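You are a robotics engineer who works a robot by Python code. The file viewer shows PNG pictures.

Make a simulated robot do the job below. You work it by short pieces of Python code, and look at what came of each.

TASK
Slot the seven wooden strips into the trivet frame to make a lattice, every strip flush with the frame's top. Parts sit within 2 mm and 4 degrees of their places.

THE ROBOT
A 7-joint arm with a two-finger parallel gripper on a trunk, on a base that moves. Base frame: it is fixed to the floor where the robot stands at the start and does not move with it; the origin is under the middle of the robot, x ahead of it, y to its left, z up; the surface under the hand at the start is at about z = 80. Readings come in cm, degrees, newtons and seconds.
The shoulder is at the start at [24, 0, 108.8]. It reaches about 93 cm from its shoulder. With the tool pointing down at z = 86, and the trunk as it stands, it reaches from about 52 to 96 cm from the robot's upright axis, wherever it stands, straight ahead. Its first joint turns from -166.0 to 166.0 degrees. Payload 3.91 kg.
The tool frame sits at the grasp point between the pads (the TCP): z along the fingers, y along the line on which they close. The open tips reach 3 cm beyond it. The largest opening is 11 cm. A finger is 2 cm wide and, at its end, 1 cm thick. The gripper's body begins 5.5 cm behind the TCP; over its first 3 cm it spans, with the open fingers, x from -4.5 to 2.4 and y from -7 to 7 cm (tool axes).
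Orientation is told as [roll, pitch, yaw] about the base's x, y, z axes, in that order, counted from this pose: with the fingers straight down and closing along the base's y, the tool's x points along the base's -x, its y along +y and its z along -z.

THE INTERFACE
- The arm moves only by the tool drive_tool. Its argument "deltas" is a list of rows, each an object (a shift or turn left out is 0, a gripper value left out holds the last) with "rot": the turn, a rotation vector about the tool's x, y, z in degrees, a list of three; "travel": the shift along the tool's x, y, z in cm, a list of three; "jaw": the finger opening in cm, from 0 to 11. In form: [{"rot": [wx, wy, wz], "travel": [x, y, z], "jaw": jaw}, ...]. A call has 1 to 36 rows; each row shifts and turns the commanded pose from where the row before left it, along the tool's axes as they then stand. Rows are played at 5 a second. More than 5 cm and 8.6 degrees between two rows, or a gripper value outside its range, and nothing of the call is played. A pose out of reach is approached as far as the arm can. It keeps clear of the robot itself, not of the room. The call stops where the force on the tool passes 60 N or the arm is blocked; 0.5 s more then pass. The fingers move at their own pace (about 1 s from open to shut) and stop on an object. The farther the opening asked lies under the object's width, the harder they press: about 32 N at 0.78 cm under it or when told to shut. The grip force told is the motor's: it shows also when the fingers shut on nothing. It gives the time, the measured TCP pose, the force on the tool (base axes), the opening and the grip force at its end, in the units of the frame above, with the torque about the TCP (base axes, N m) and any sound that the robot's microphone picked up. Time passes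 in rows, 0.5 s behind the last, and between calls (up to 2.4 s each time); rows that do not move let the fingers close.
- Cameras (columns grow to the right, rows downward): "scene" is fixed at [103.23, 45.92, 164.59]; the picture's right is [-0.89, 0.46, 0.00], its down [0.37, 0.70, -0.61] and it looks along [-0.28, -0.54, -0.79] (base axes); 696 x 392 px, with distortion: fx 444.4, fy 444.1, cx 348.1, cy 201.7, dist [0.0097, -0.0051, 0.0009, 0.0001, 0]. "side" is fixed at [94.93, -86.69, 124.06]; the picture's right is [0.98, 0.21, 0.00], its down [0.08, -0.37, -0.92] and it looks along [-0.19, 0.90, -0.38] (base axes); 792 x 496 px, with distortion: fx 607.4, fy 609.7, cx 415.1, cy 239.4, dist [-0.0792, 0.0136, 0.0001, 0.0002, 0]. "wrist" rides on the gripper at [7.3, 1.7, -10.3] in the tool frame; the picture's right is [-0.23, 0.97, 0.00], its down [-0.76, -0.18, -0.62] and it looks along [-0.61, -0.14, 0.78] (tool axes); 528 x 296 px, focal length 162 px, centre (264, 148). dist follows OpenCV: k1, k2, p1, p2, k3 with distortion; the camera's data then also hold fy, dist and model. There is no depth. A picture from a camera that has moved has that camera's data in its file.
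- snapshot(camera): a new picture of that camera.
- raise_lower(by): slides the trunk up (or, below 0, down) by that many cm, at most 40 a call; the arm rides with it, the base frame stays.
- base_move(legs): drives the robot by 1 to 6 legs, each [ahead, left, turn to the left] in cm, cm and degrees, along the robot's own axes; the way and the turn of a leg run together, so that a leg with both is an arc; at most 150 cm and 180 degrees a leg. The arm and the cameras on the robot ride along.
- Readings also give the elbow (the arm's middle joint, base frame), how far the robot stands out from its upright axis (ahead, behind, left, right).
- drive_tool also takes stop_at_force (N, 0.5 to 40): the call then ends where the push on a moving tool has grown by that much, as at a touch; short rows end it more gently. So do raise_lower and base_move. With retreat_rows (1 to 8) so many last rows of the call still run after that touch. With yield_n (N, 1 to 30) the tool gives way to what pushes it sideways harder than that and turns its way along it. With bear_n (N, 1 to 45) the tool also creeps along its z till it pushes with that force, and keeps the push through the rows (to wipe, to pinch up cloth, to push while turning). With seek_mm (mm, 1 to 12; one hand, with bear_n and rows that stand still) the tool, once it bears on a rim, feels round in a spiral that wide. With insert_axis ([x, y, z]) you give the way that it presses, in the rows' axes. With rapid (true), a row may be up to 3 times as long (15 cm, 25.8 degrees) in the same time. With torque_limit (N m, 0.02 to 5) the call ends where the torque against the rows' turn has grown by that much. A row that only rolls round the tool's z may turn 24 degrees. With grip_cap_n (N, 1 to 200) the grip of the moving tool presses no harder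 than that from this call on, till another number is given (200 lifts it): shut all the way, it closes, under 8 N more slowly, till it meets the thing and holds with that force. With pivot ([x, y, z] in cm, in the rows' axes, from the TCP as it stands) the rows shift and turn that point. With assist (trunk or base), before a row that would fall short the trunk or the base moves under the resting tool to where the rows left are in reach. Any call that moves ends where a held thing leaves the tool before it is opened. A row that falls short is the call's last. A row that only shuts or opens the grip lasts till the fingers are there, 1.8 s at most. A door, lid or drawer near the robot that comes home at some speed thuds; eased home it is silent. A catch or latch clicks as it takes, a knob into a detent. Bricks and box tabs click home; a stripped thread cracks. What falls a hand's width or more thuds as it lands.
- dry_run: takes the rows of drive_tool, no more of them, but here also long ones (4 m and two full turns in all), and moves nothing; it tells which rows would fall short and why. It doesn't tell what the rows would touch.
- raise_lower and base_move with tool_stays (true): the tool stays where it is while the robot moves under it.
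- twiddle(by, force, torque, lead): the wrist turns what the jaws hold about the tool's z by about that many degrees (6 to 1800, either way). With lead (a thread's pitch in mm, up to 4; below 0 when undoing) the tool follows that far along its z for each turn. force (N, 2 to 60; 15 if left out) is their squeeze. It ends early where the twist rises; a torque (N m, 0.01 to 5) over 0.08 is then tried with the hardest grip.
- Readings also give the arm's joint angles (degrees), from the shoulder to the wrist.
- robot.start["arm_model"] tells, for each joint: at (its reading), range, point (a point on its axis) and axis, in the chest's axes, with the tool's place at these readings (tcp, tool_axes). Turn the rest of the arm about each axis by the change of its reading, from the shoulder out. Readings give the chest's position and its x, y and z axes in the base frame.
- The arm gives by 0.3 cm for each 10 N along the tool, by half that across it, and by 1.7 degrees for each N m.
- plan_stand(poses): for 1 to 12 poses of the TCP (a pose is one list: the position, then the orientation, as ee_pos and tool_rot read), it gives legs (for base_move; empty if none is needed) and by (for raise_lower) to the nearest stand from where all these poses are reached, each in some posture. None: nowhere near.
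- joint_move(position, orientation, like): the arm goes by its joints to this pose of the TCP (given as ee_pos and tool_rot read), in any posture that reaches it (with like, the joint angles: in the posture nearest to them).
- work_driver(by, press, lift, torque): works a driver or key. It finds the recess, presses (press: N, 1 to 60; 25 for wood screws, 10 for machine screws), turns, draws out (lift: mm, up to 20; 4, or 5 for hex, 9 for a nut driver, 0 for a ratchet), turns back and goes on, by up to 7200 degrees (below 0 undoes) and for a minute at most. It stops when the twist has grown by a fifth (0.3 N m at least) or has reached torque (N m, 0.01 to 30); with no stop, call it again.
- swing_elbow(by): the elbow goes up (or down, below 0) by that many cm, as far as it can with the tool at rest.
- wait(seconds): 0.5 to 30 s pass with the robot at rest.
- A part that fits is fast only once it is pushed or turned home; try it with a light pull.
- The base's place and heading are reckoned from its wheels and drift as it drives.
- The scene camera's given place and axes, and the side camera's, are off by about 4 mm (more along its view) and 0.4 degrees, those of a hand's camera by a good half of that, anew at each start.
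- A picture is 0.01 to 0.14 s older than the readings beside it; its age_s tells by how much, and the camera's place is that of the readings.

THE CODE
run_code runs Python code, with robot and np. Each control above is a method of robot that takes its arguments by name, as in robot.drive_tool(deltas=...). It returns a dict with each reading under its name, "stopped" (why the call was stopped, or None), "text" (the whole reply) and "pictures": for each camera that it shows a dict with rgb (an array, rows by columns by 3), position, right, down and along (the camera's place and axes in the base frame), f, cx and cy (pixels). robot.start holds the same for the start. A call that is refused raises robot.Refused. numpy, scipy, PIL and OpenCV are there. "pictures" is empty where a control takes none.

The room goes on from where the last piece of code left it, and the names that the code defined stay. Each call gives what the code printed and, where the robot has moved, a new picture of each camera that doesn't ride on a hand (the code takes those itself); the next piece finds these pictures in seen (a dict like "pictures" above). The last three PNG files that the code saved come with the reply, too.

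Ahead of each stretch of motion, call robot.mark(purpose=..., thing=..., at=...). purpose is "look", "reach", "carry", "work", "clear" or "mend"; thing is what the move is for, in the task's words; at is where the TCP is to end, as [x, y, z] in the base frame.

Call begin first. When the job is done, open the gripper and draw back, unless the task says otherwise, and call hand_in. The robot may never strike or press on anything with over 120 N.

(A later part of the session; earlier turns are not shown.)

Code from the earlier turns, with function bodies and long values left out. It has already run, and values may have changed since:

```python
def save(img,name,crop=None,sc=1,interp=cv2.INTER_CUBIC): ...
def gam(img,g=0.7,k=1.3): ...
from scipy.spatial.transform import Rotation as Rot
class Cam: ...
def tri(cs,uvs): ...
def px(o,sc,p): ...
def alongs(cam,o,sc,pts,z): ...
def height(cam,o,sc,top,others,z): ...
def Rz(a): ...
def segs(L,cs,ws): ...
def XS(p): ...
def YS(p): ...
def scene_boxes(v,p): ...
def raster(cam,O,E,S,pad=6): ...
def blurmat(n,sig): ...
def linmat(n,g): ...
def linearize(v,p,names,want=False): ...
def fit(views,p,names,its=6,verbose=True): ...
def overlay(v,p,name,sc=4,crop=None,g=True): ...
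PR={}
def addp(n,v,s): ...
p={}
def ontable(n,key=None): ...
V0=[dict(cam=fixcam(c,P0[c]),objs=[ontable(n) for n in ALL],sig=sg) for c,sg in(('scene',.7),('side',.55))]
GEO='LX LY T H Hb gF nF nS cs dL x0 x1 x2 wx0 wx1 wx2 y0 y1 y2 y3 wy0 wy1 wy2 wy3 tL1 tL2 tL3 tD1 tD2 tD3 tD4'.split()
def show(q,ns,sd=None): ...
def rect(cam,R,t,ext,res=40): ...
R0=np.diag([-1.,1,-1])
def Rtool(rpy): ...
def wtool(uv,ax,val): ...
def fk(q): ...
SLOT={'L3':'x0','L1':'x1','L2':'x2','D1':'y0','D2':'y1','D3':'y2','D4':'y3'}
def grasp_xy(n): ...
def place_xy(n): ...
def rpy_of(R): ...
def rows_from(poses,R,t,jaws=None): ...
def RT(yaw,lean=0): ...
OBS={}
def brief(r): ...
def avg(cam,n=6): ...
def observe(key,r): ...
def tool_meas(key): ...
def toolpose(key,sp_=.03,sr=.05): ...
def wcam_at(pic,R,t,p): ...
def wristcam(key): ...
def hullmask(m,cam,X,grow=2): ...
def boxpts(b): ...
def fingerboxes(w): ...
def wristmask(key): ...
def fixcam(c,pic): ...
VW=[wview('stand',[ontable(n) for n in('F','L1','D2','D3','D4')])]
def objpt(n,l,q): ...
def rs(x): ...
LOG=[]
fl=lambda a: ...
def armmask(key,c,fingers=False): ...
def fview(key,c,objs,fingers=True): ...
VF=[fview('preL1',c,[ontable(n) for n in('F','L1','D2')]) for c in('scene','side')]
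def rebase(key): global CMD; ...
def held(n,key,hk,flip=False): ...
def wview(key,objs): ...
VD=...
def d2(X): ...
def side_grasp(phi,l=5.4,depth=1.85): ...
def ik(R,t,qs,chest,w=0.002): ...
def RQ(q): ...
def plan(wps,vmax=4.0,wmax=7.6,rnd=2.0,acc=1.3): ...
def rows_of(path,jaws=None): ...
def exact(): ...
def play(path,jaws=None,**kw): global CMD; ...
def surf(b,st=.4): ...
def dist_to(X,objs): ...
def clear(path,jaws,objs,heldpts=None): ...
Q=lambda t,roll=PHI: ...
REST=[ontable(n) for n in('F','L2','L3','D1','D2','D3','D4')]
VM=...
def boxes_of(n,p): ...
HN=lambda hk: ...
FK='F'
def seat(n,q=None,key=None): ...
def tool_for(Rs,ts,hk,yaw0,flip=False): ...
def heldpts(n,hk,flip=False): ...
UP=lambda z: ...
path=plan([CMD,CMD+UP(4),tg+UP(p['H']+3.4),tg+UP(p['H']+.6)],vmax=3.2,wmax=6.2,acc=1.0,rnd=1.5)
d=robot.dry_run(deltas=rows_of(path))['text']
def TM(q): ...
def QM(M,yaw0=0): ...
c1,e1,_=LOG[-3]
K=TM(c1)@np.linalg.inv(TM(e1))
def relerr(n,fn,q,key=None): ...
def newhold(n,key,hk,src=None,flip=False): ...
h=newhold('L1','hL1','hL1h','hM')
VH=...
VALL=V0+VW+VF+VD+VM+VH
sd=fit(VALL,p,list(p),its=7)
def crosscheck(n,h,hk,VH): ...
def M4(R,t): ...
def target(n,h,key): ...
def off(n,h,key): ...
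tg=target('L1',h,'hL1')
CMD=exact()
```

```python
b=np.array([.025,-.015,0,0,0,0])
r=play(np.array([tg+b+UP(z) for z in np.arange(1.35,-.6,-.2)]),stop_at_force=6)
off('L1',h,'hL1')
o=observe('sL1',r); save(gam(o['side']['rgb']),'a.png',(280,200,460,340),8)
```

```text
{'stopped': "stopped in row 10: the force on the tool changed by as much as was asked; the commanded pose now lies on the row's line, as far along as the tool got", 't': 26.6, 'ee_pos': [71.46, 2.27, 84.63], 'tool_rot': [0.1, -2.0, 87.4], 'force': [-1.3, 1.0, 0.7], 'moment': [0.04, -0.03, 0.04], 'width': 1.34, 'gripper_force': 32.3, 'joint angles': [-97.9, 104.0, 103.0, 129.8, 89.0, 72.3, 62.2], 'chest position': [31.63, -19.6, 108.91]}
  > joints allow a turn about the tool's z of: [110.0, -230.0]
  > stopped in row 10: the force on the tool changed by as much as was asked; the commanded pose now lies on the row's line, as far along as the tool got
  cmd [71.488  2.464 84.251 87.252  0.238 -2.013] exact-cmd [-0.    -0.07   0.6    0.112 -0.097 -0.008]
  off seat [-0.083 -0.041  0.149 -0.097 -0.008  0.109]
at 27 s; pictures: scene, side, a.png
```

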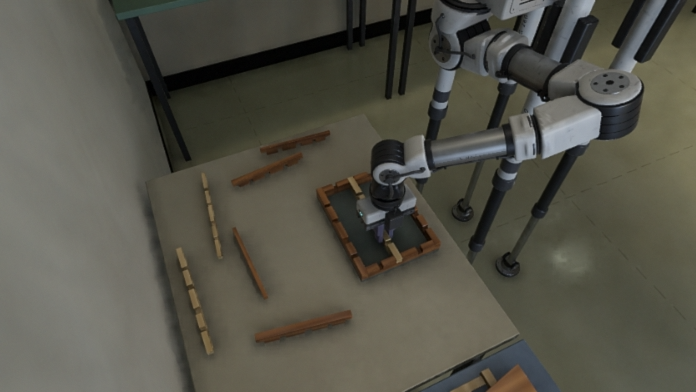

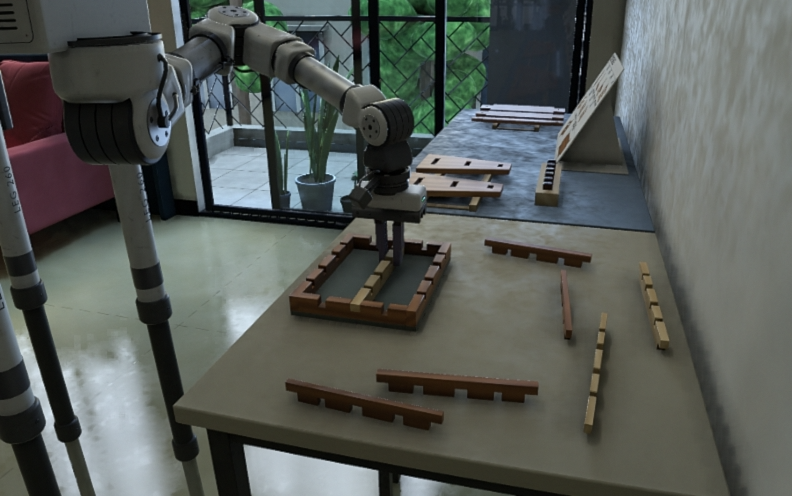

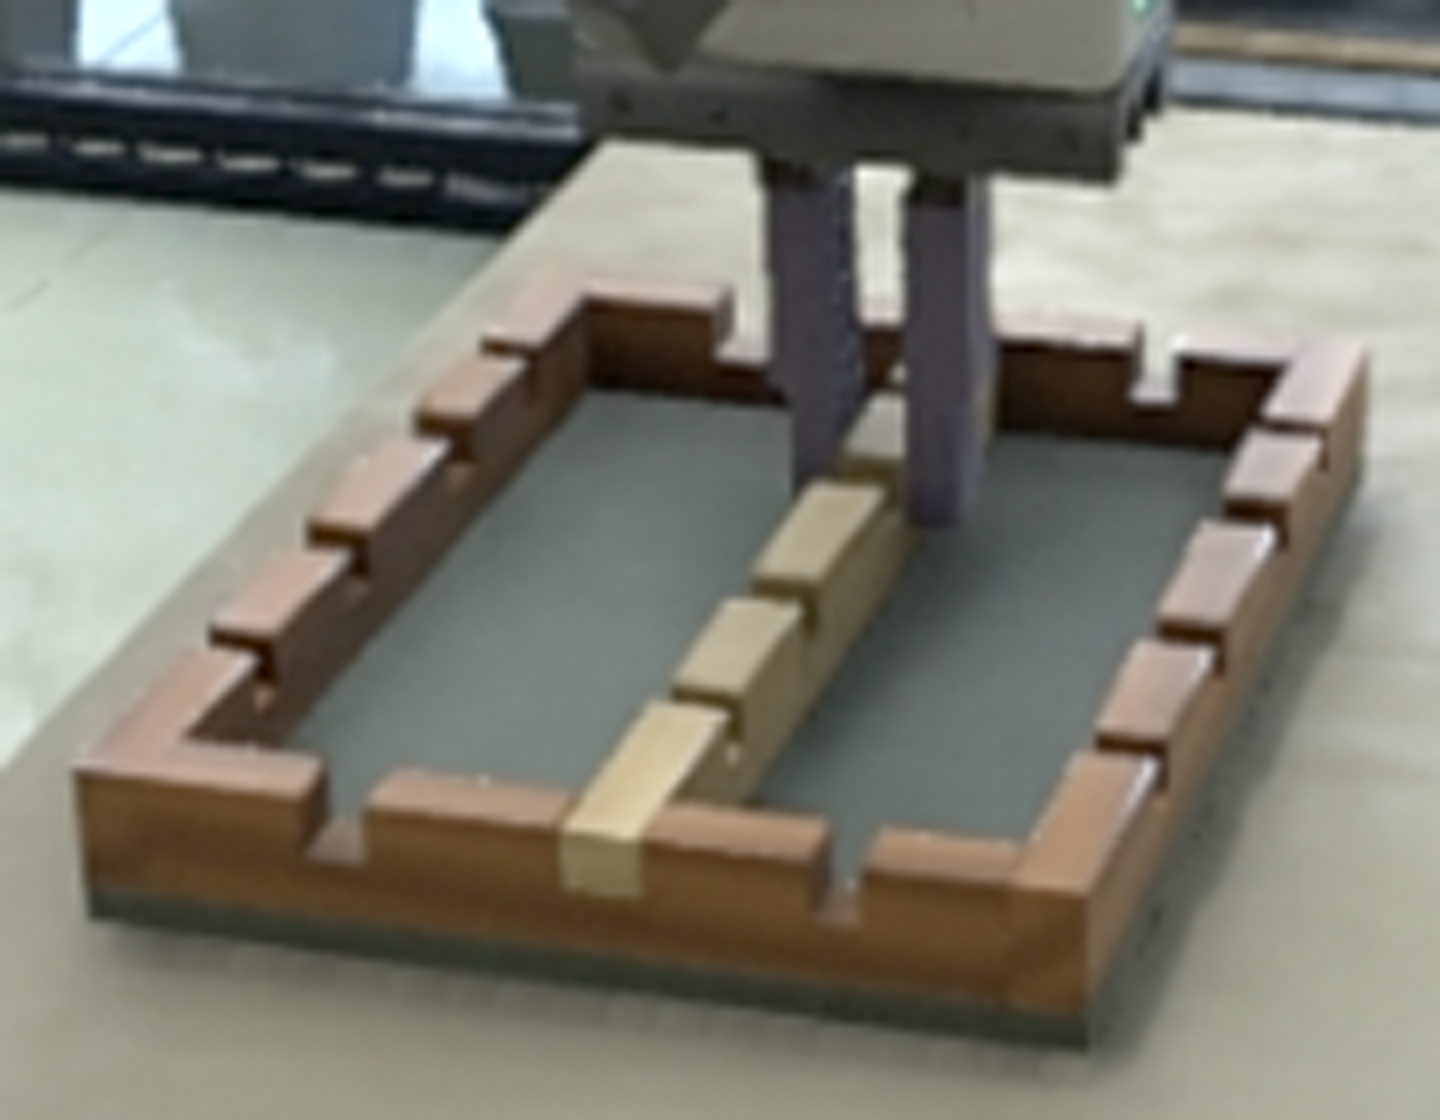

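```python
toolpose('sL1',.1,.15)
h2=newhold('L1','sL1','hL1s','hL1h')
VS=[wview('sL1',[ontable(n) for n in('F','D4','D3','L3')]+[h2])]+[fview('sL1',c,[ontable('F'),h2]) for c in('scene','side')]
TN=lambda k:[k+'_'+a+str(i) for a in'tr' for i in range(3)]
fit(VS,p,HN('hL1s')+TN('sL1'),its=8,verbose=False); show(p,HN('hL1s')+TN('sL1'))
KEYS=['preL1','gL1','drop','preM','hL1','sL1']
for k in KEYS:
    for n in TN(k): PR[n]=(0,.08 if '_t' in n else .12)
VALL+=VS
sd=fit(VALL,p,list(p),its=7,verbose=False); show(p,[n for n in p if n in GEO or n[0] in'wFzH' or n.startswith(('hL1h','hL1s'))],sd)
for k in KEYS:
    R,t=tool_meas(k); print(k,np.array([p[n] for n in TN(k)]),'ee-exact',np.array(OBS[k]['r']['ee_pos'])-t, 'fk-exact',fk(np.array(OBS[k]['r']['joint angles']))[0]+OBS[k]['r']['chest position']-t)
print(relerr('L1',h2[1],p))
overlay(VS[0],p,'a.png',3)
```

```text
hL1sx=-5.179 hL1sy=0.003 hL1sz=-1.146 hL1sr0=-0.247 hL1sr1=1.879 hL1sr2=-0.023 sL1_t0=0.016 sL1_t1=0.048 sL1_t2=-0.081 sL1_r0=0.080 sL1_r1=0.004 sL1_r2=-0.093
LX=18.635(0.031) LY=24.593(0.040) T=1.385(0.003) H=2.340(0.005) Hb=0.999(0.004) cs=0.106(0.013) dL=-0.002(0.002) x0=-4.360(0.008) x1=0.598(0.004) x2=4.863(0.009) wx0=1.212(0.007) wx1=1.521(0.008) wx2=0.939(0.006) y0=-6.843(0.012) y1=-2.165(0.005) y2=3.387(0.007) y3=7.566(0.013) wy0=0.900(0.004) wy1=1.182(0.004) wy2=1.493(0.006) wy3=0.913(0.006) tL1=1.381(0.003) tL2=0.797(0.006) tL3=1.095(0.008) tD1=0.778(0.008) tD2=1.057(0.006) tD3=1.362(0.015) tD4=0.809(0.010) z0=80.131(0.037) Fx=70.703(0.035) Fy=-2.723(0.035) Fa=-2.673(0.063) gF=-0.001(0.002) nF=0.027(0.004) nS=0.021(0.004) wr0=0.078(0.047) wt0=0.068(0.011) wr1=0.078(0.046) wt1=0.108(0.016) wr2=-0.050(0.050) wt2=-0.238(0.027) wf=-0.068(0.094) F1x=70.708(0.035) F1y=-2.725(0.036) F1a=-2.680(0.065) Hp=0.822(0.008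) hL1hx=-5.109(0.011) hL1hy=0.004(0.007) hL1hz=-1.158(0.019) hL1hr0=-0.311(0.138) hL1hr1=2.017(0.068) hL1hr2=0.028(0.058) hL1sx=-5.114(0.011) hL1sy=-0.003(0.007) hL1sz=-1.165(0.019) hL1sr0=-0.245(0.165) hL1sr1=1.851(0.069) hL1sr2=0.015(0.059)
preL1 [ 0.017  0.094  0.013 -0.048  0.085  0.076] ee-exact [-0.032 -0.069 -0.118] fk-exact [0.051 0.039 0.137]
gL1 [-0.047  0.199 -0.005  0.047  0.122 -0.038] ee-exact [-0.104  0.039  0.022] fk-exact [-0.012  0.118  0.039]
drop [-0.1    0.026 -0.055  0.001 -0.053  0.011] ee-exact [-0.155  0.038  0.034] fk-exact [-0.079  0.049  0.088]
preM [-0.074 -0.017  0.016 -0.108  0.026 -0.009] ee-exact [-0.053 -0.216 -0.079] fk-exact [0.037 0.035 0.076]
hL1 [ 0.092 -0.174  0.078  0.017 -0.027  0.041] ee-exact [-0.106 -0.065  0.227] fk-exact [-0.017 -0.01   0.177]
sL1 [ 0.089 -0.101 -0.029  0.059 -0.026 -0.068] ee-exact [-0.027 -0.124 -0.221] fk-exact [0.035 0.084 0.059]
[-0.017 -0.039  0.004 -0.129 -0.23  -0.016]
at 27 s; pictures: a.png
```

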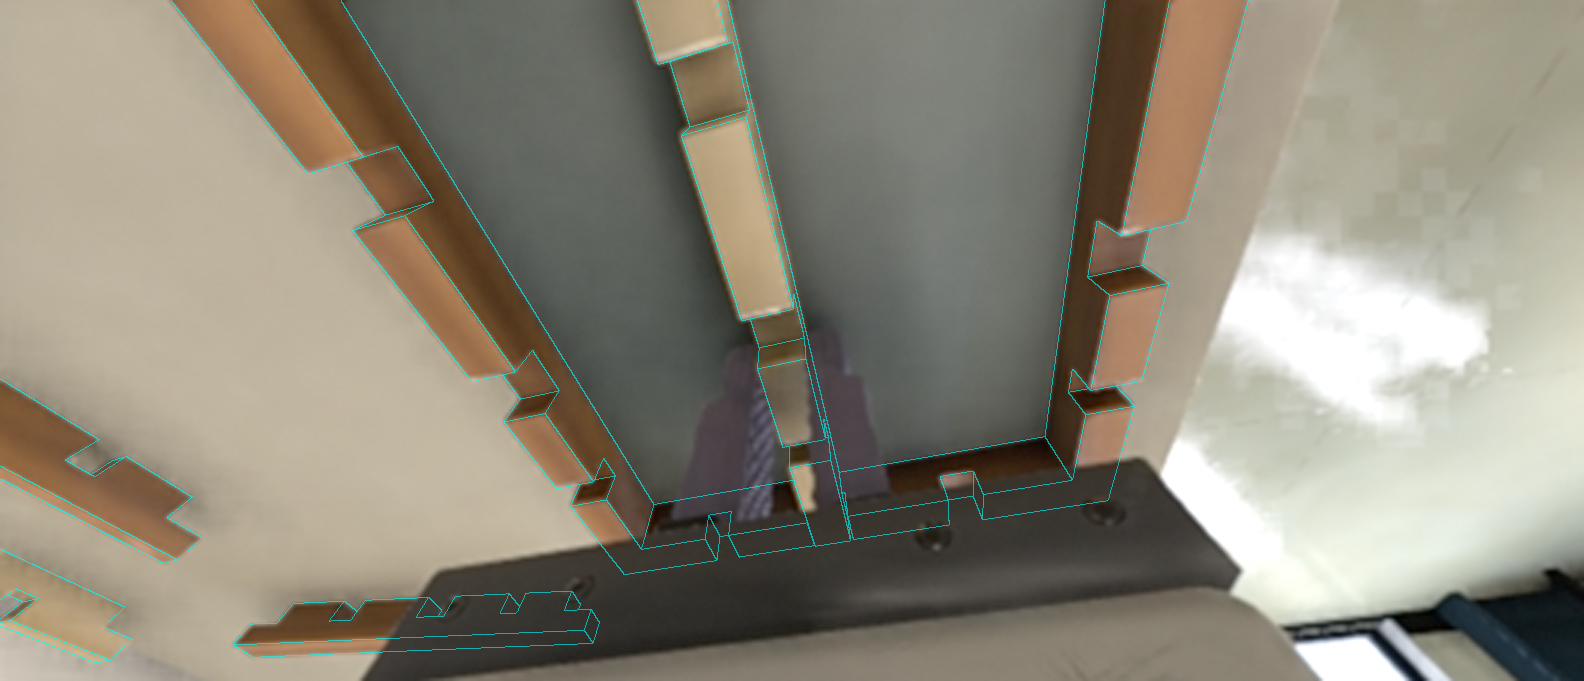

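```python
for n,v in dict(LX=18.8,LY=24.8,x0=-4.4,x1=.6,x2=4.9,y0=-6.9,y1=-2.2,y2=3.4,y3=7.6).items(): PR[n]=(v,.004 if n[0]=='L' else .02)
sd=fit(VALL,p,list(p),its=7,verbose=False); show(p,[n for n in p if n in GEO or n[0] in'wFzHLD'])
for k in KEYS: print(k,np.array([p[n] for n in TN(k)]))
def vis(key): return QM(M4(*toolpose(key)(p)),CMD[3])
CMD=vis('sL1'); print(CMD)
GD=3.5
def gpose(n,yaw): return np.array([*grasp_xy(n),p['z0']+GD,yaw,0,0])
def seated(n): return (n,lambda q:seat(n,q))
g=gpose('L2',p['L2a'])
path=plan([CMD,CMD+UP(5.5),g+UP(5.5),g],rnd=1.4)
REST=[ontable(n) for n in('F','L2','L3','D1','D2','D3','D4')]+[seated('L1')]
clear(path,[3.]*40,REST)
print(robot.dry_run(deltas=rows_of(path))['text'])
```

```text
LX=18.797 LY=24.801 T=1.398 H=2.360 Hb=1.008 cs=0.107 dL=-0.002 x0=-4.397 x1=0.604 x2=4.904 wx0=1.223 wx1=1.535 wx2=0.947 y0=-6.902 y1=-2.185 y2=3.414 y3=7.628 wy0=0.907 wy1=1.192 wy2=1.505 wy3=0.922 tL1=1.392 tL2=0.804 tL3=1.104 tD1=0.785 tD2=1.066 tD3=1.374 tD4=0.816 z0=80.065 Fx=70.637 Fy=-2.658 Fa=-2.662 D1x=77.010 D1y=-33.628 D1a=173.209 D2x=86.834 D2y=-28.061 D2a=3.562 L1x=83.678 L1y=-21.898 L1a=-4.637 D3x=95.244 D3y=13.014 D3a=167.730 D4x=99.849 D4y=-5.270 D4a=91.123 L2x=103.250 L2y=-21.391 L2a=82.025 L3x=112.472 L3y=-2.685 L3a=88.769 gF=-0.001 nF=0.026 nS=0.021 wr0=0.079 wt0=0.078 wr1=0.077 wt1=0.119 wr2=-0.034 wt2=-0.346 wf=-0.075 F1x=70.642 F1y=-2.661 F1a=-2.666 Hp=0.828
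preL1 [ 0.06  -0.006  0.01  -0.04   0.082  0.075]
gL1 [-0.004  0.099 -0.042  0.051  0.115 -0.043]
drop [-0.12   0.027 -0.032  0.007 -0.044  0.018]
preM [-0.024 -0.045 -0.001 -0.105  0.037 -0.008]
hL1 [ 0.039 -0.079  0.079  0.021 -0.012  0.043]
sL1 [ 0.038 -0.005 -0.052  0.065 -0.009 -0.066]
[71.526  2.389 84.799 87.298  0.134 -2.087]
[71.526  2.389 85.408 87.298  0.134 -2.087] 3.0 fing 0.76 L1 | body 7.38 L1 | held 
[71.526  2.389 87.235 87.298  0.134 -2.087] 3.0 fing 1.08 L1 | body 9.21 L1 | held 
[72.421  1.728 89.889 87.15   0.13  -2.028] 3.0 fing 3.45 L1 | body 11.87 L1 | held 
[75.393 -0.469 90.149 86.656  0.118 -1.833] 3.0 fing 3.78 F | body 12.13 F | held 
[78.404 -2.696 90.032 86.156  0.105 -1.635] 3.0 fing 3.57 F | body 12.04 F | held 
[81.416 -4.922 89.915 85.657  0.092 -1.437] 3.0 fing 3.46 F | body 11.92 F | held 
[84.427 -7.148 89.798 85.157  0.079 -1.239] 3.0 fing 3.92 F | body 11.82 F | held 
[87.439 -9.374 89.681 84.657  0.067 -1.041] 3.0 fing 6.09 F | body 11.91 F | held 
[ 90.451 -11.601  89.564  84.157   0.054  -0.844] 3.0 fing 6.48 table | body 12.75 F | held 
[ 93.462 -13.827  89.447  83.657   0.041  -0.646] 3.0 fing 5.36 D4 | body 12.54 D4 | held 
[ 96.474 -16.053  89.33   83.157   0.029  -0.448] 3.0 fing 4.00 D4 | body 12.42 D4 | held 
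[ 99.485 -18.28   89.213  82.657   0.016  -0.25 ] 3.0 fing 3.98 L2 | body 12.28 L2 | held 
[102.432 -20.458  88.695  82.168   0.004  -0.056] 3.0 fing 3.27 L2 | body 9.54 wall | held 
[103.292 -21.094  86.001  82.025   0.      0.   ] 3.0 fing 1.24 L2 | body 8.64 wall | held 
[103.292 -21.094  84.174  82.025   0.      0.   ] 3.0 fing 1.10 L2 | body 7.25 L2 | held 
[103.292 -21.094  83.565  82.025   0.      0.   ] 3.0 fing 0.50 table | body 6.64 L2 | held 
every row is in reach
at 27 s; pictures: scene, side
```

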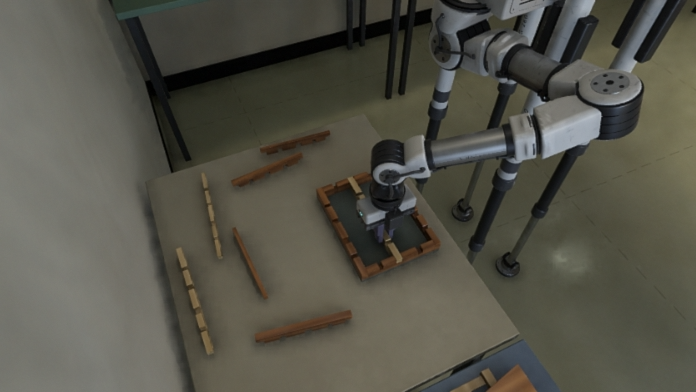

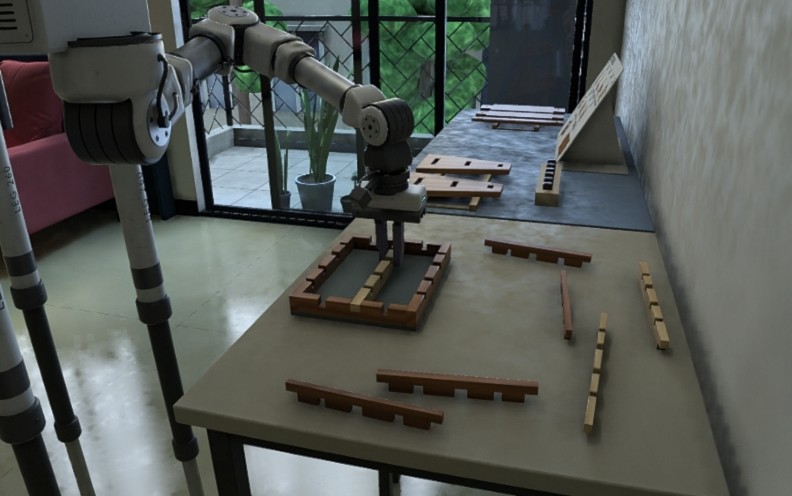

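```python
NAME={'L1':'thick light strip','L2':'thin light strip','L3':'medium light strip','D1':'thin dark strip','D4':'thin dark strip','D2':'medium dark strip','D3':'thick dark strip'}
def release(n,w,up=3.2):
    robot.mark(purpose='clear',thing=NAME[n],at=fl((CMD+UP(up))[:3]))
    path=np.vstack([CMD,plan([CMD,CMD+UP(up)],acc=1.0)])
    return play(path,[w]+[None]*(len(path)-1))
r=release('L1',3.2)
if not r['stopped']:
    robot.mark(purpose='reach',thing=NAME['L2'],at=fl(g[:3]))
    path=plan([CMD,CMD+(g-CMD)*.12+UP(2.5),g+UP(6),g+UP(3.2)],rnd=1.6)
    r=play(path); o=observe('preL2',r)
    toolpose('preL2',.08,.12)
    VP=[wview('preL2',[ontable(n) for n in('F','L2','L3','D2','D4')]+[seated('L1')])]+[fview('preL2',c,[ontable('L2')]) for c in('scene','side')]
    fit(VP,p,TN('preL2'),its=8,verbose=False); print('vis-cmd',vis('preL2')-CMD)
    overlay(VP[0],p,'a.png',3)
    save(gam(o['scene']['rgb']),'b.png',(305,150,450,290),7)
```

```text
{'stopped': None, 't': 28.3, 'ee_pos': [71.52, 2.2, 87.97], 'tool_rot': [0.1, -2.0, 87.4], 'force': [-0.1, -0.5, 0.0], 'moment': [0.02, -0.01, -0.02], 'width': 3.25, 'gripper_force': 0.1, 'joint angles': [-99.2, 106.5, 98.4, 130.2, 84.3, 74.2, 63.5], 'chest position': [31.63, -19.6, 108.91]}
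  > joints allow a turn about the tool's z of: [100.0, -130.0]
  cmd [71.526  2.389 87.999 87.298  0.134 -2.087] exact-cmd [ 0.06  -0.071  0.086 -0.082 -0.045  0.122]
{'stopped': None, 't': 31.5, 'ee_pos': [103.52, -20.99, 87.0], 'tool_rot': [0.0, -0.1, 82.3], 'force': [-0.2, 0.6, 1.0], 'moment': [0.0, 0.01, 0.04], 'width': 3.25, 'gripper_force': 0.0, 'joint angles': [-34.7, 97.3, 102.0, 73.7, 79.6, 80.7, 60.2], 'chest position': [31.64, -19.6, 108.91]}
  > joints allow a turn about the tool's z of: [110.0, -250.0]
  cmd [103.292 -21.094  86.765  82.025   0.      0.   ] exact-cmd [ 0.229  0.231  0.071  0.342 -0.106 -0.026]
vis-cmd [ 0.202  0.064  0.127  0.283 -0.069 -0.174]
at 31 s; pictures: scene, side, a.png, b.png
```

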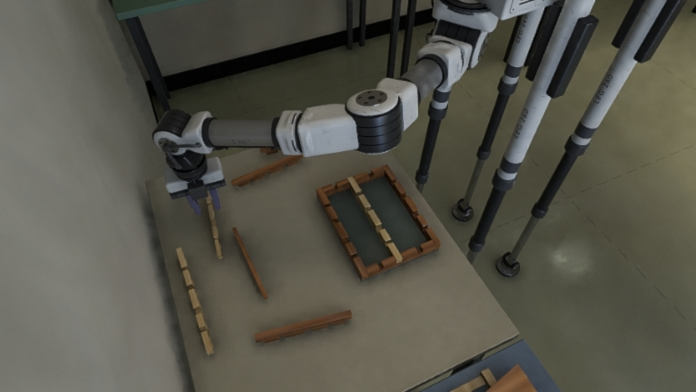

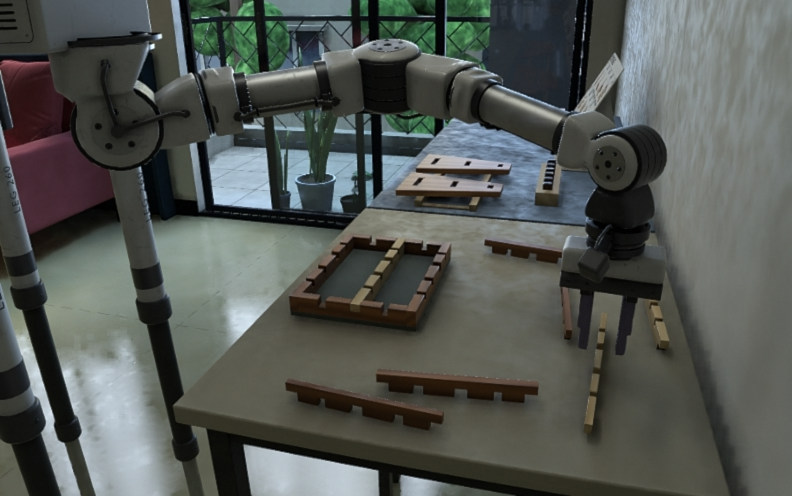

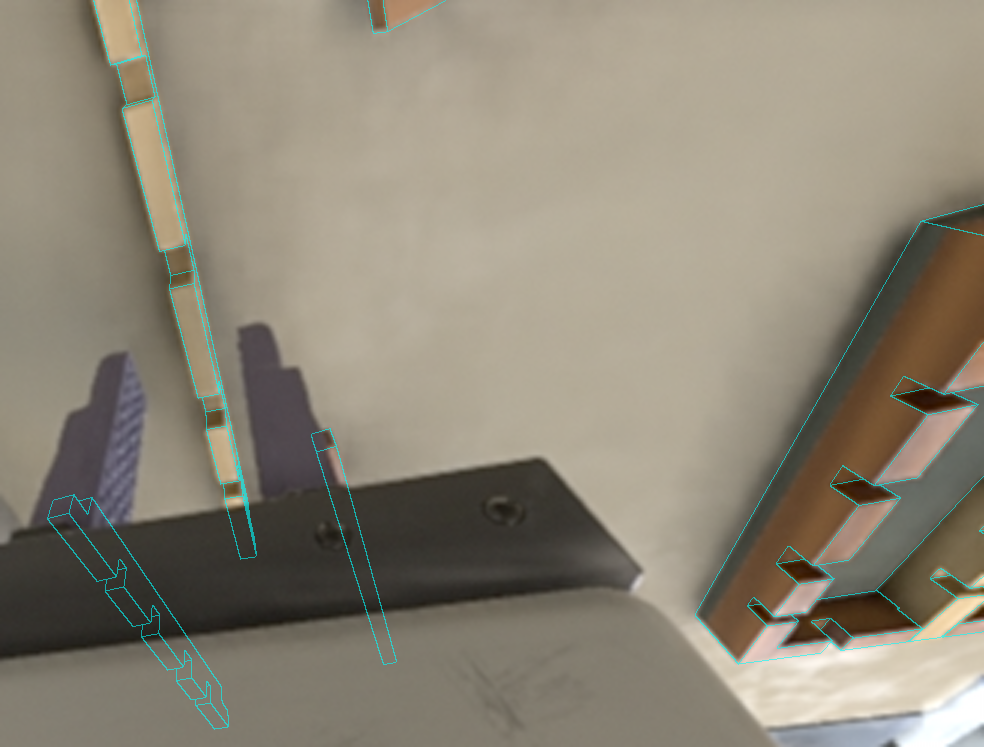

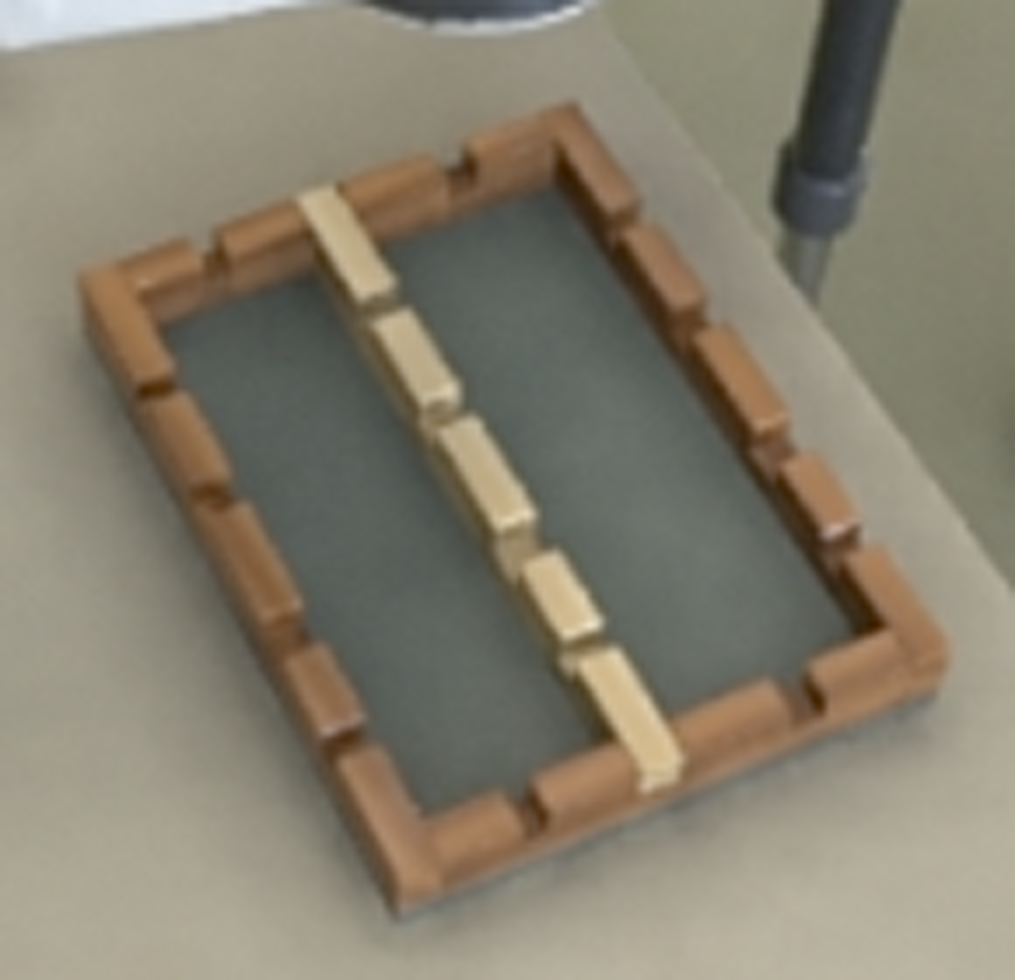

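```python
VALL+=VP; KEYS.append('preL2')
sd=fit(VALL,p,list(p),its=4,verbose=False); print('vis-cmd',vis('preL2')-CMD)
CMD=vis('preL2'); g=gpose('L2',p['L2a'])
def grab(g,t):
    path=plan([CMD,g],acc=.8); n=len(path)
    return play(np.vstack([path,g,g,g]),[None]*n+[t+.8,0,0])
r=grab(g,.8); o=observe('gL2',r)
toolpose('gL2',.08,.12); h=newhold('L2','gL2','hL2g'); addp('hL2gz',p['H']-GD,.1)
VG=[wview('gL2',[ontable(n) for n in('F','D2')]+[seated('L1'),h])]+[fview('gL2',c,[h]) for c in('scene','side')]
fit(VG,p,TN('gL2')+HN('hL2g'),its=8,verbose=False); show(p,HN('hL2g')); print('vis-cmd',vis('gL2')-CMD)
overlay(VG[0],p,'a.png',3)
```

```text
vis-cmd [ 0.217  0.118  0.13   0.303 -0.112 -0.18 ]
{'stopped': None, 't': 34.0, 'ee_pos': [103.1, -21.35, 83.53], 'tool_rot': [-0.1, 0.1, 81.9], 'force': [-1.1, 0.1, 0.9], 'moment': [0.0, 0.01, 0.01], 'width': 0.7, 'gripper_force': 32.1, 'joint angles': [-34.6, 94.7, 103.8, 74.2, 81.5, 78.0, 60.0], 'chest position': [31.64, -19.6, 108.91]}
  > mean force: [-0.18, 0.18, 0.32]
  > joints allow a turn about the tool's z of: [110.0, -240.0]
  cmd [103.305 -21.027  83.548  82.06    0.      0.   ] exact-cmd [-0.142 -0.11  -0.121 -0.195 -0.017  0.098]
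hL2gx=-0.171 hL2gy=0.010 hL2gz=-1.077 hL2gr0=-0.137 hL2gr1=0.215 hL2gr2=0.119
vis-cmd [-0.163 -0.067 -0.129 -0.228 -0.158 -0.025]
at 34 s; pictures: scene, side, a.png
```

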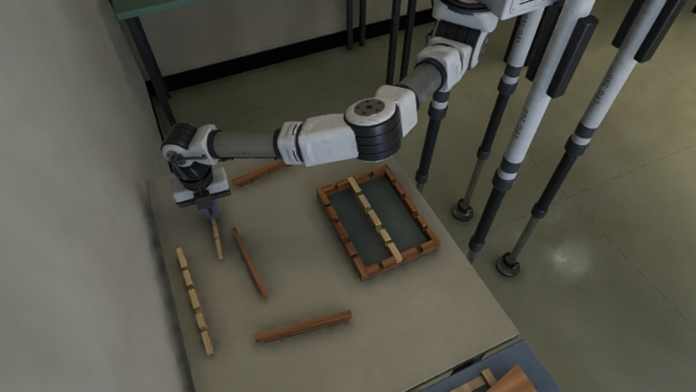

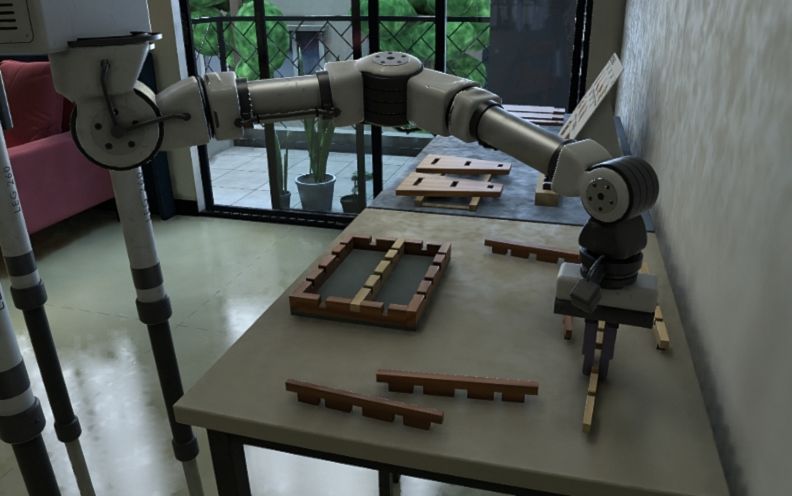

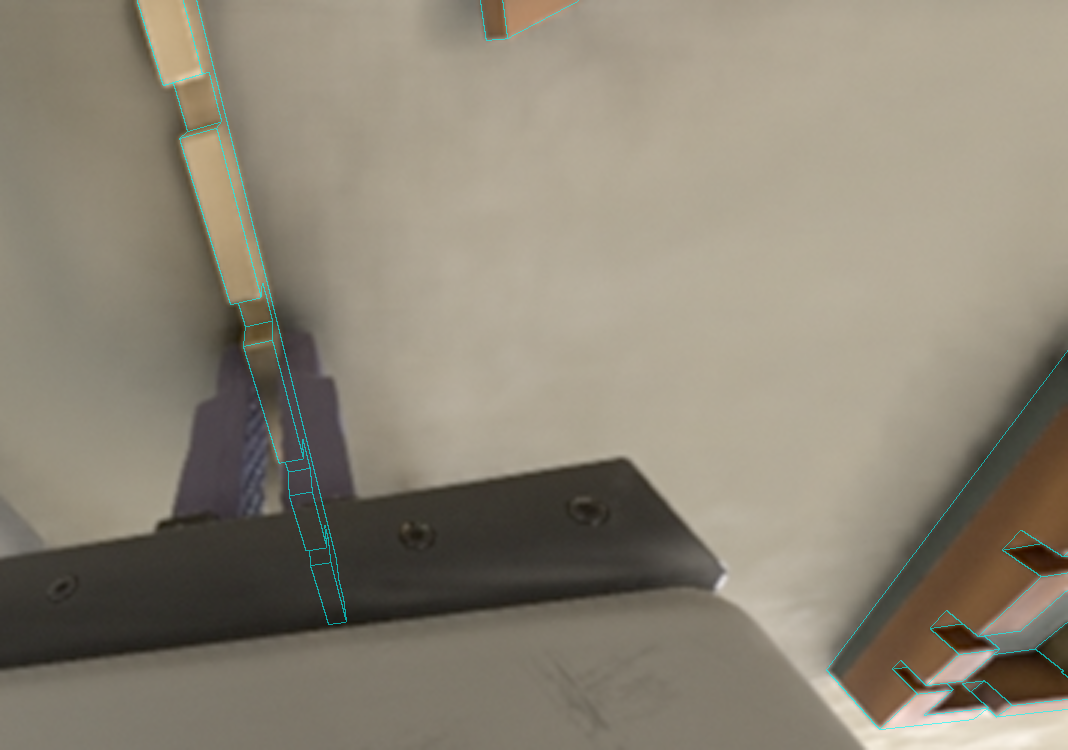

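```python
CMD=vis('gL2')
def carry(n,hk,yaw0,flip=False,lift=5.6,hov=.6,dry=False):
    global tg
    for k in('y','r0','r2'): p[hk+k]=0
    tg=tool_for(*seat(n),hk,yaw0,flip)
    path=plan([CMD,CMD+UP(lift),tg+UP(p['H']+2.4),tg+UP(p['H']+hov)],vmax=3.4,wmax=6.8,acc=1.0,rnd=1.3)
    d=robot.dry_run(deltas=rows_of(path))['text']; print(len(path),d)
    if dry: clear(path,[1.4]*40,[o for o in REST if o[0]!=n],heldpts(n,hk,flip)); return
    assert d.startswith('every')
    robot.mark(purpose='carry',thing=NAME[n],at=fl(tg[:3]))
    return play(path)
DONE=['L1']; LOOSE=['L3','D1','D2','D3','D4']
def look(n,key,r,src,flip=False,pics=True):
    observe(key,r); toolpose(key,.08,.12); hk='h'+key
    h=newhold(n,key,hk,src,flip); base=[ontable('F',FK)]+[placed(m) for m in DONE]+[h]
    V=[wview(key,base)]+[fview(key,c,base) for c in('scene','side')]
    fit(V,p,TN(key)+HN(hk),its=9,verbose=False); print('rms',[round(linearize(v,p,[])['rms'],2) for v in V]); show(p,HN(hk))
    print('vis-cmd',vis(key)-CMD); print('rel',relerr(n,h[1],p))
    for sub in([0],[1,2]):
        q=dict(p); fit([V[i] for i in sub],q,TN(key)+HN(hk)+([FK+c for c in'xya'] if sub!=[0] else []),its=4,verbose=False); print(sub,relerr(n,h[1],q),'frame moved',np.array([q[FK+c]-p[FK+c] for c in'xya']))
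    if pics: overlay(V[0],p,'a.png',3); overlay(V[2],p,'b.png',6)
    return h,V
def placed(n):
    if 's'+n+'_l' not in p:
        addp('s'+n+'_l',0,.05); addp('s'+n+'_c',0,.05); addp('s'+n+'_a',0,.2); addp('s'+n+'_z',0,.2); addp('s'+n+'_p',0,1.)
    def f(q):
        R,t=seat(n,q); k='s'+n+'_'; return R@Rot.from_euler('yz',[q[k+'p'],q[k+'a']],degrees=True).as_matrix(),t+R@[q[k+'l'],q[k+'c'],q[k+'z']]
    return (n,f)
SN=lambda n:['s'+n+'_'+k for k in'lczap']
placed('L1'); p['sL1_l']=-.017; p['sL1_c']=-.039
p['hL2gr1']=0
r=carry('L2','hL2g',87)
if not r['stopped']: h,V=look('L2','hL2',r,'hL2g')
```

```text
15 every row is in reach
{'stopped': None, 't': 37.5, 'ee_pos': [75.5, -2.7, 87.7], 'tool_rot': [0.4, 0.1, 87.3], 'force': [0.3, 0.2, 0.5], 'moment': [0.01, -0.03, 0.01], 'width': 0.7, 'gripper_force': 32.8, 'joint angles': [-89.1, 105.3, 98.8, 127.8, 82.7, 74.1, 56.3], 'chest position': [31.64, -19.6, 108.91]}
  > joints allow a turn about the tool's z of: [110.0, -130.0]
  cmd [75.537 -2.689 87.453 87.392  0.     0.   ] exact-cmd [-0.108  0.021  0.193 -0.243  0.407  0.094]
rms [np.float64(2.93), np.float64(2.54), np.float64(3.05)]
hhL2x=-0.156 hhL2y=0.034 hhL2z=-1.017 hhL2r0=0.108 hhL2r1=-0.024 hhL2r2=0.328
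vis-cmd [-0.023  0.003  0.217 -0.232  0.355  0.012]
rel [ 0.016  0.064  3.237  0.463 -0.015  0.097]
[0] [ 0.045  0.008  3.032  0.769  1.313 -0.238] frame moved [0. 0. 0.]
[1, 2] [ 0.017  0.084  3.207 -0.002 -0.109 -0.024] frame moved [-0.007 -0.001  0.027]
at 38 s; pictures: scene, side, a.png, b.png
```

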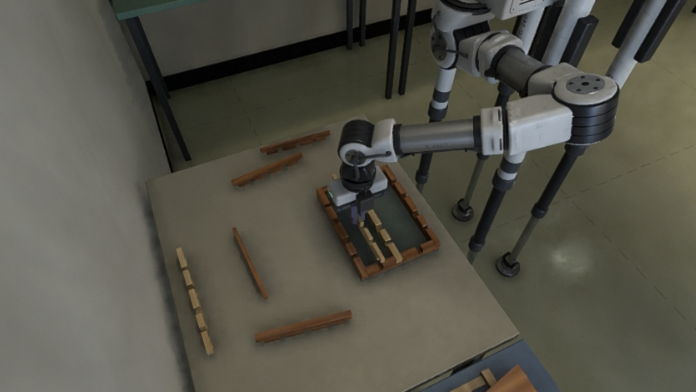

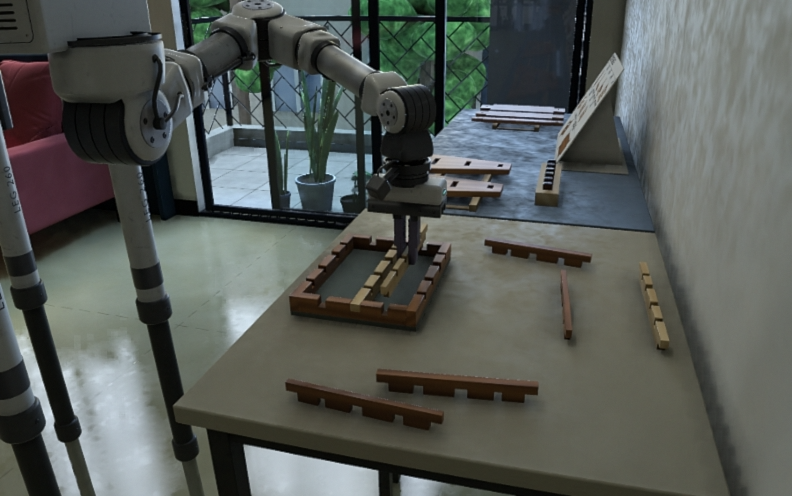

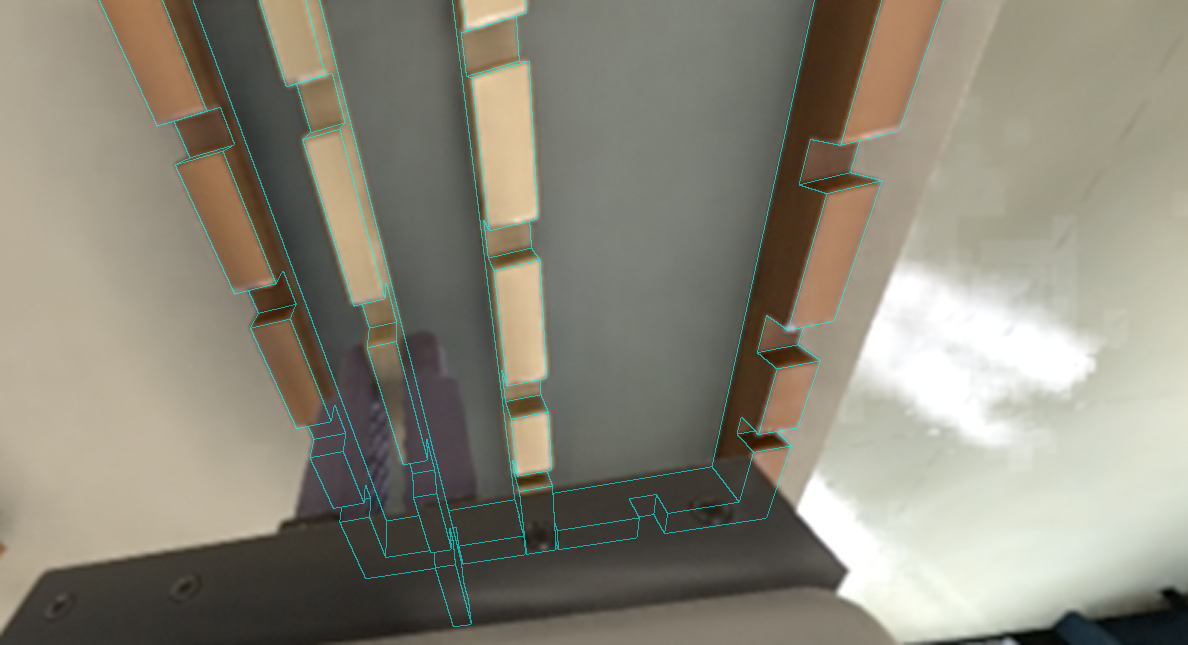

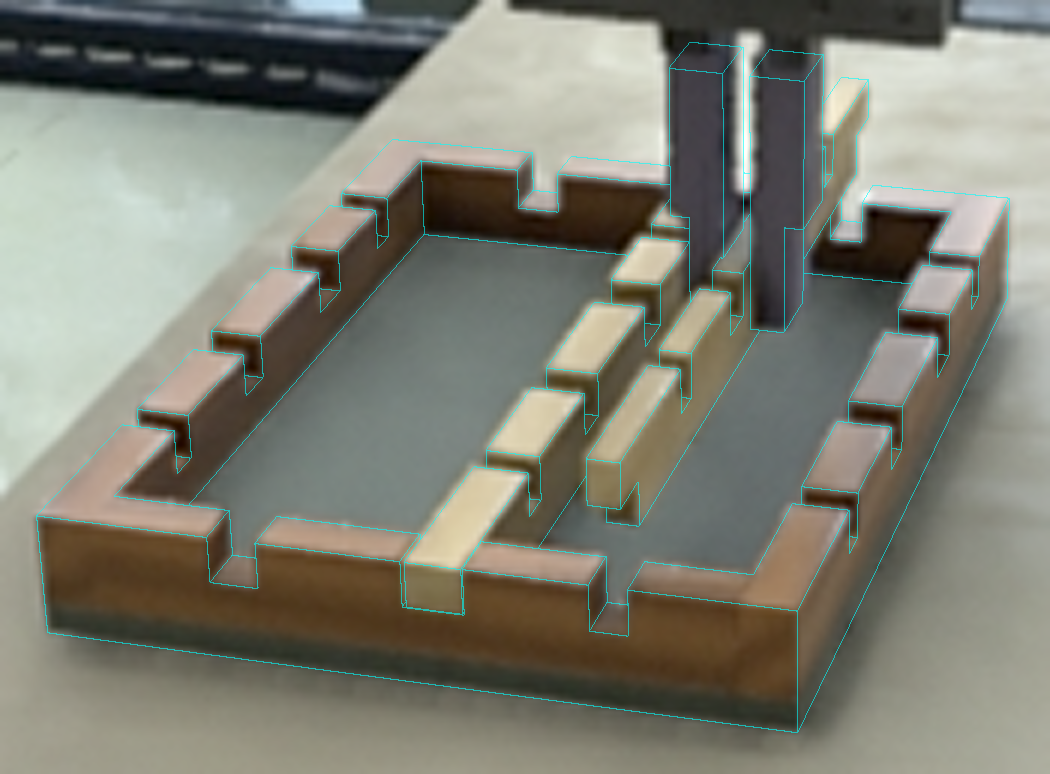

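```python
def lower(b=np.zeros(6),zs=(2.75,2.45,2.15,1.9,1.7,1.55,1.48)): 
    global tg
    tg=tg+b; return play(np.array([tg+UP(z) for z in zs]),stop_at_force=4)
r=lower()
h,V=look('L2','mL2',r,'hhL2')
```

```text
{'stopped': None, 't': 39.1, 'ee_pos': [75.46, -2.74, 86.23], 'tool_rot': [0.4, 0.0, 87.2], 'force': [0.2, 0.9, 0.0], 'moment': [0.01, 0.01, -0.08], 'width': 0.7, 'gripper_force': 32.5, 'joint angles': [-88.5, 104.3, 100.8, 127.7, 84.7, 73.1, 55.9], 'chest position': [31.64, -19.6, 108.91]}
  > joints allow a turn about the tool's z of: [110.0, -190.0]
  cmd [75.537 -2.689 85.974 87.392  0.     0.   ] exact-cmd [-0.085  0.077  0.239 -0.211  0.313  0.061]
rms [np.float64(3.01), np.float64(2.55), np.float64(2.89)]
hmL2x=-0.143 hmL2y=0.030 hmL2z=-1.033 hmL2r0=0.060 hmL2r1=0.025 hmL2r2=0.294
vis-cmd [-0.005  0.025  0.249 -0.297  0.301 -0.053]
rel [ 0.053  0.043  1.772  0.361 -0.029 -0.002]
[0] [ 0.08  -0.013  1.523  0.51   1.603 -0.351] frame moved [0. 0. 0.]
[1, 2] [ 0.032  0.054  1.757  0.018 -0.012 -0.079] frame moved [-0.008 -0.002  0.042]
at 39 s; pictures: scene, side, a.png, b.png
```

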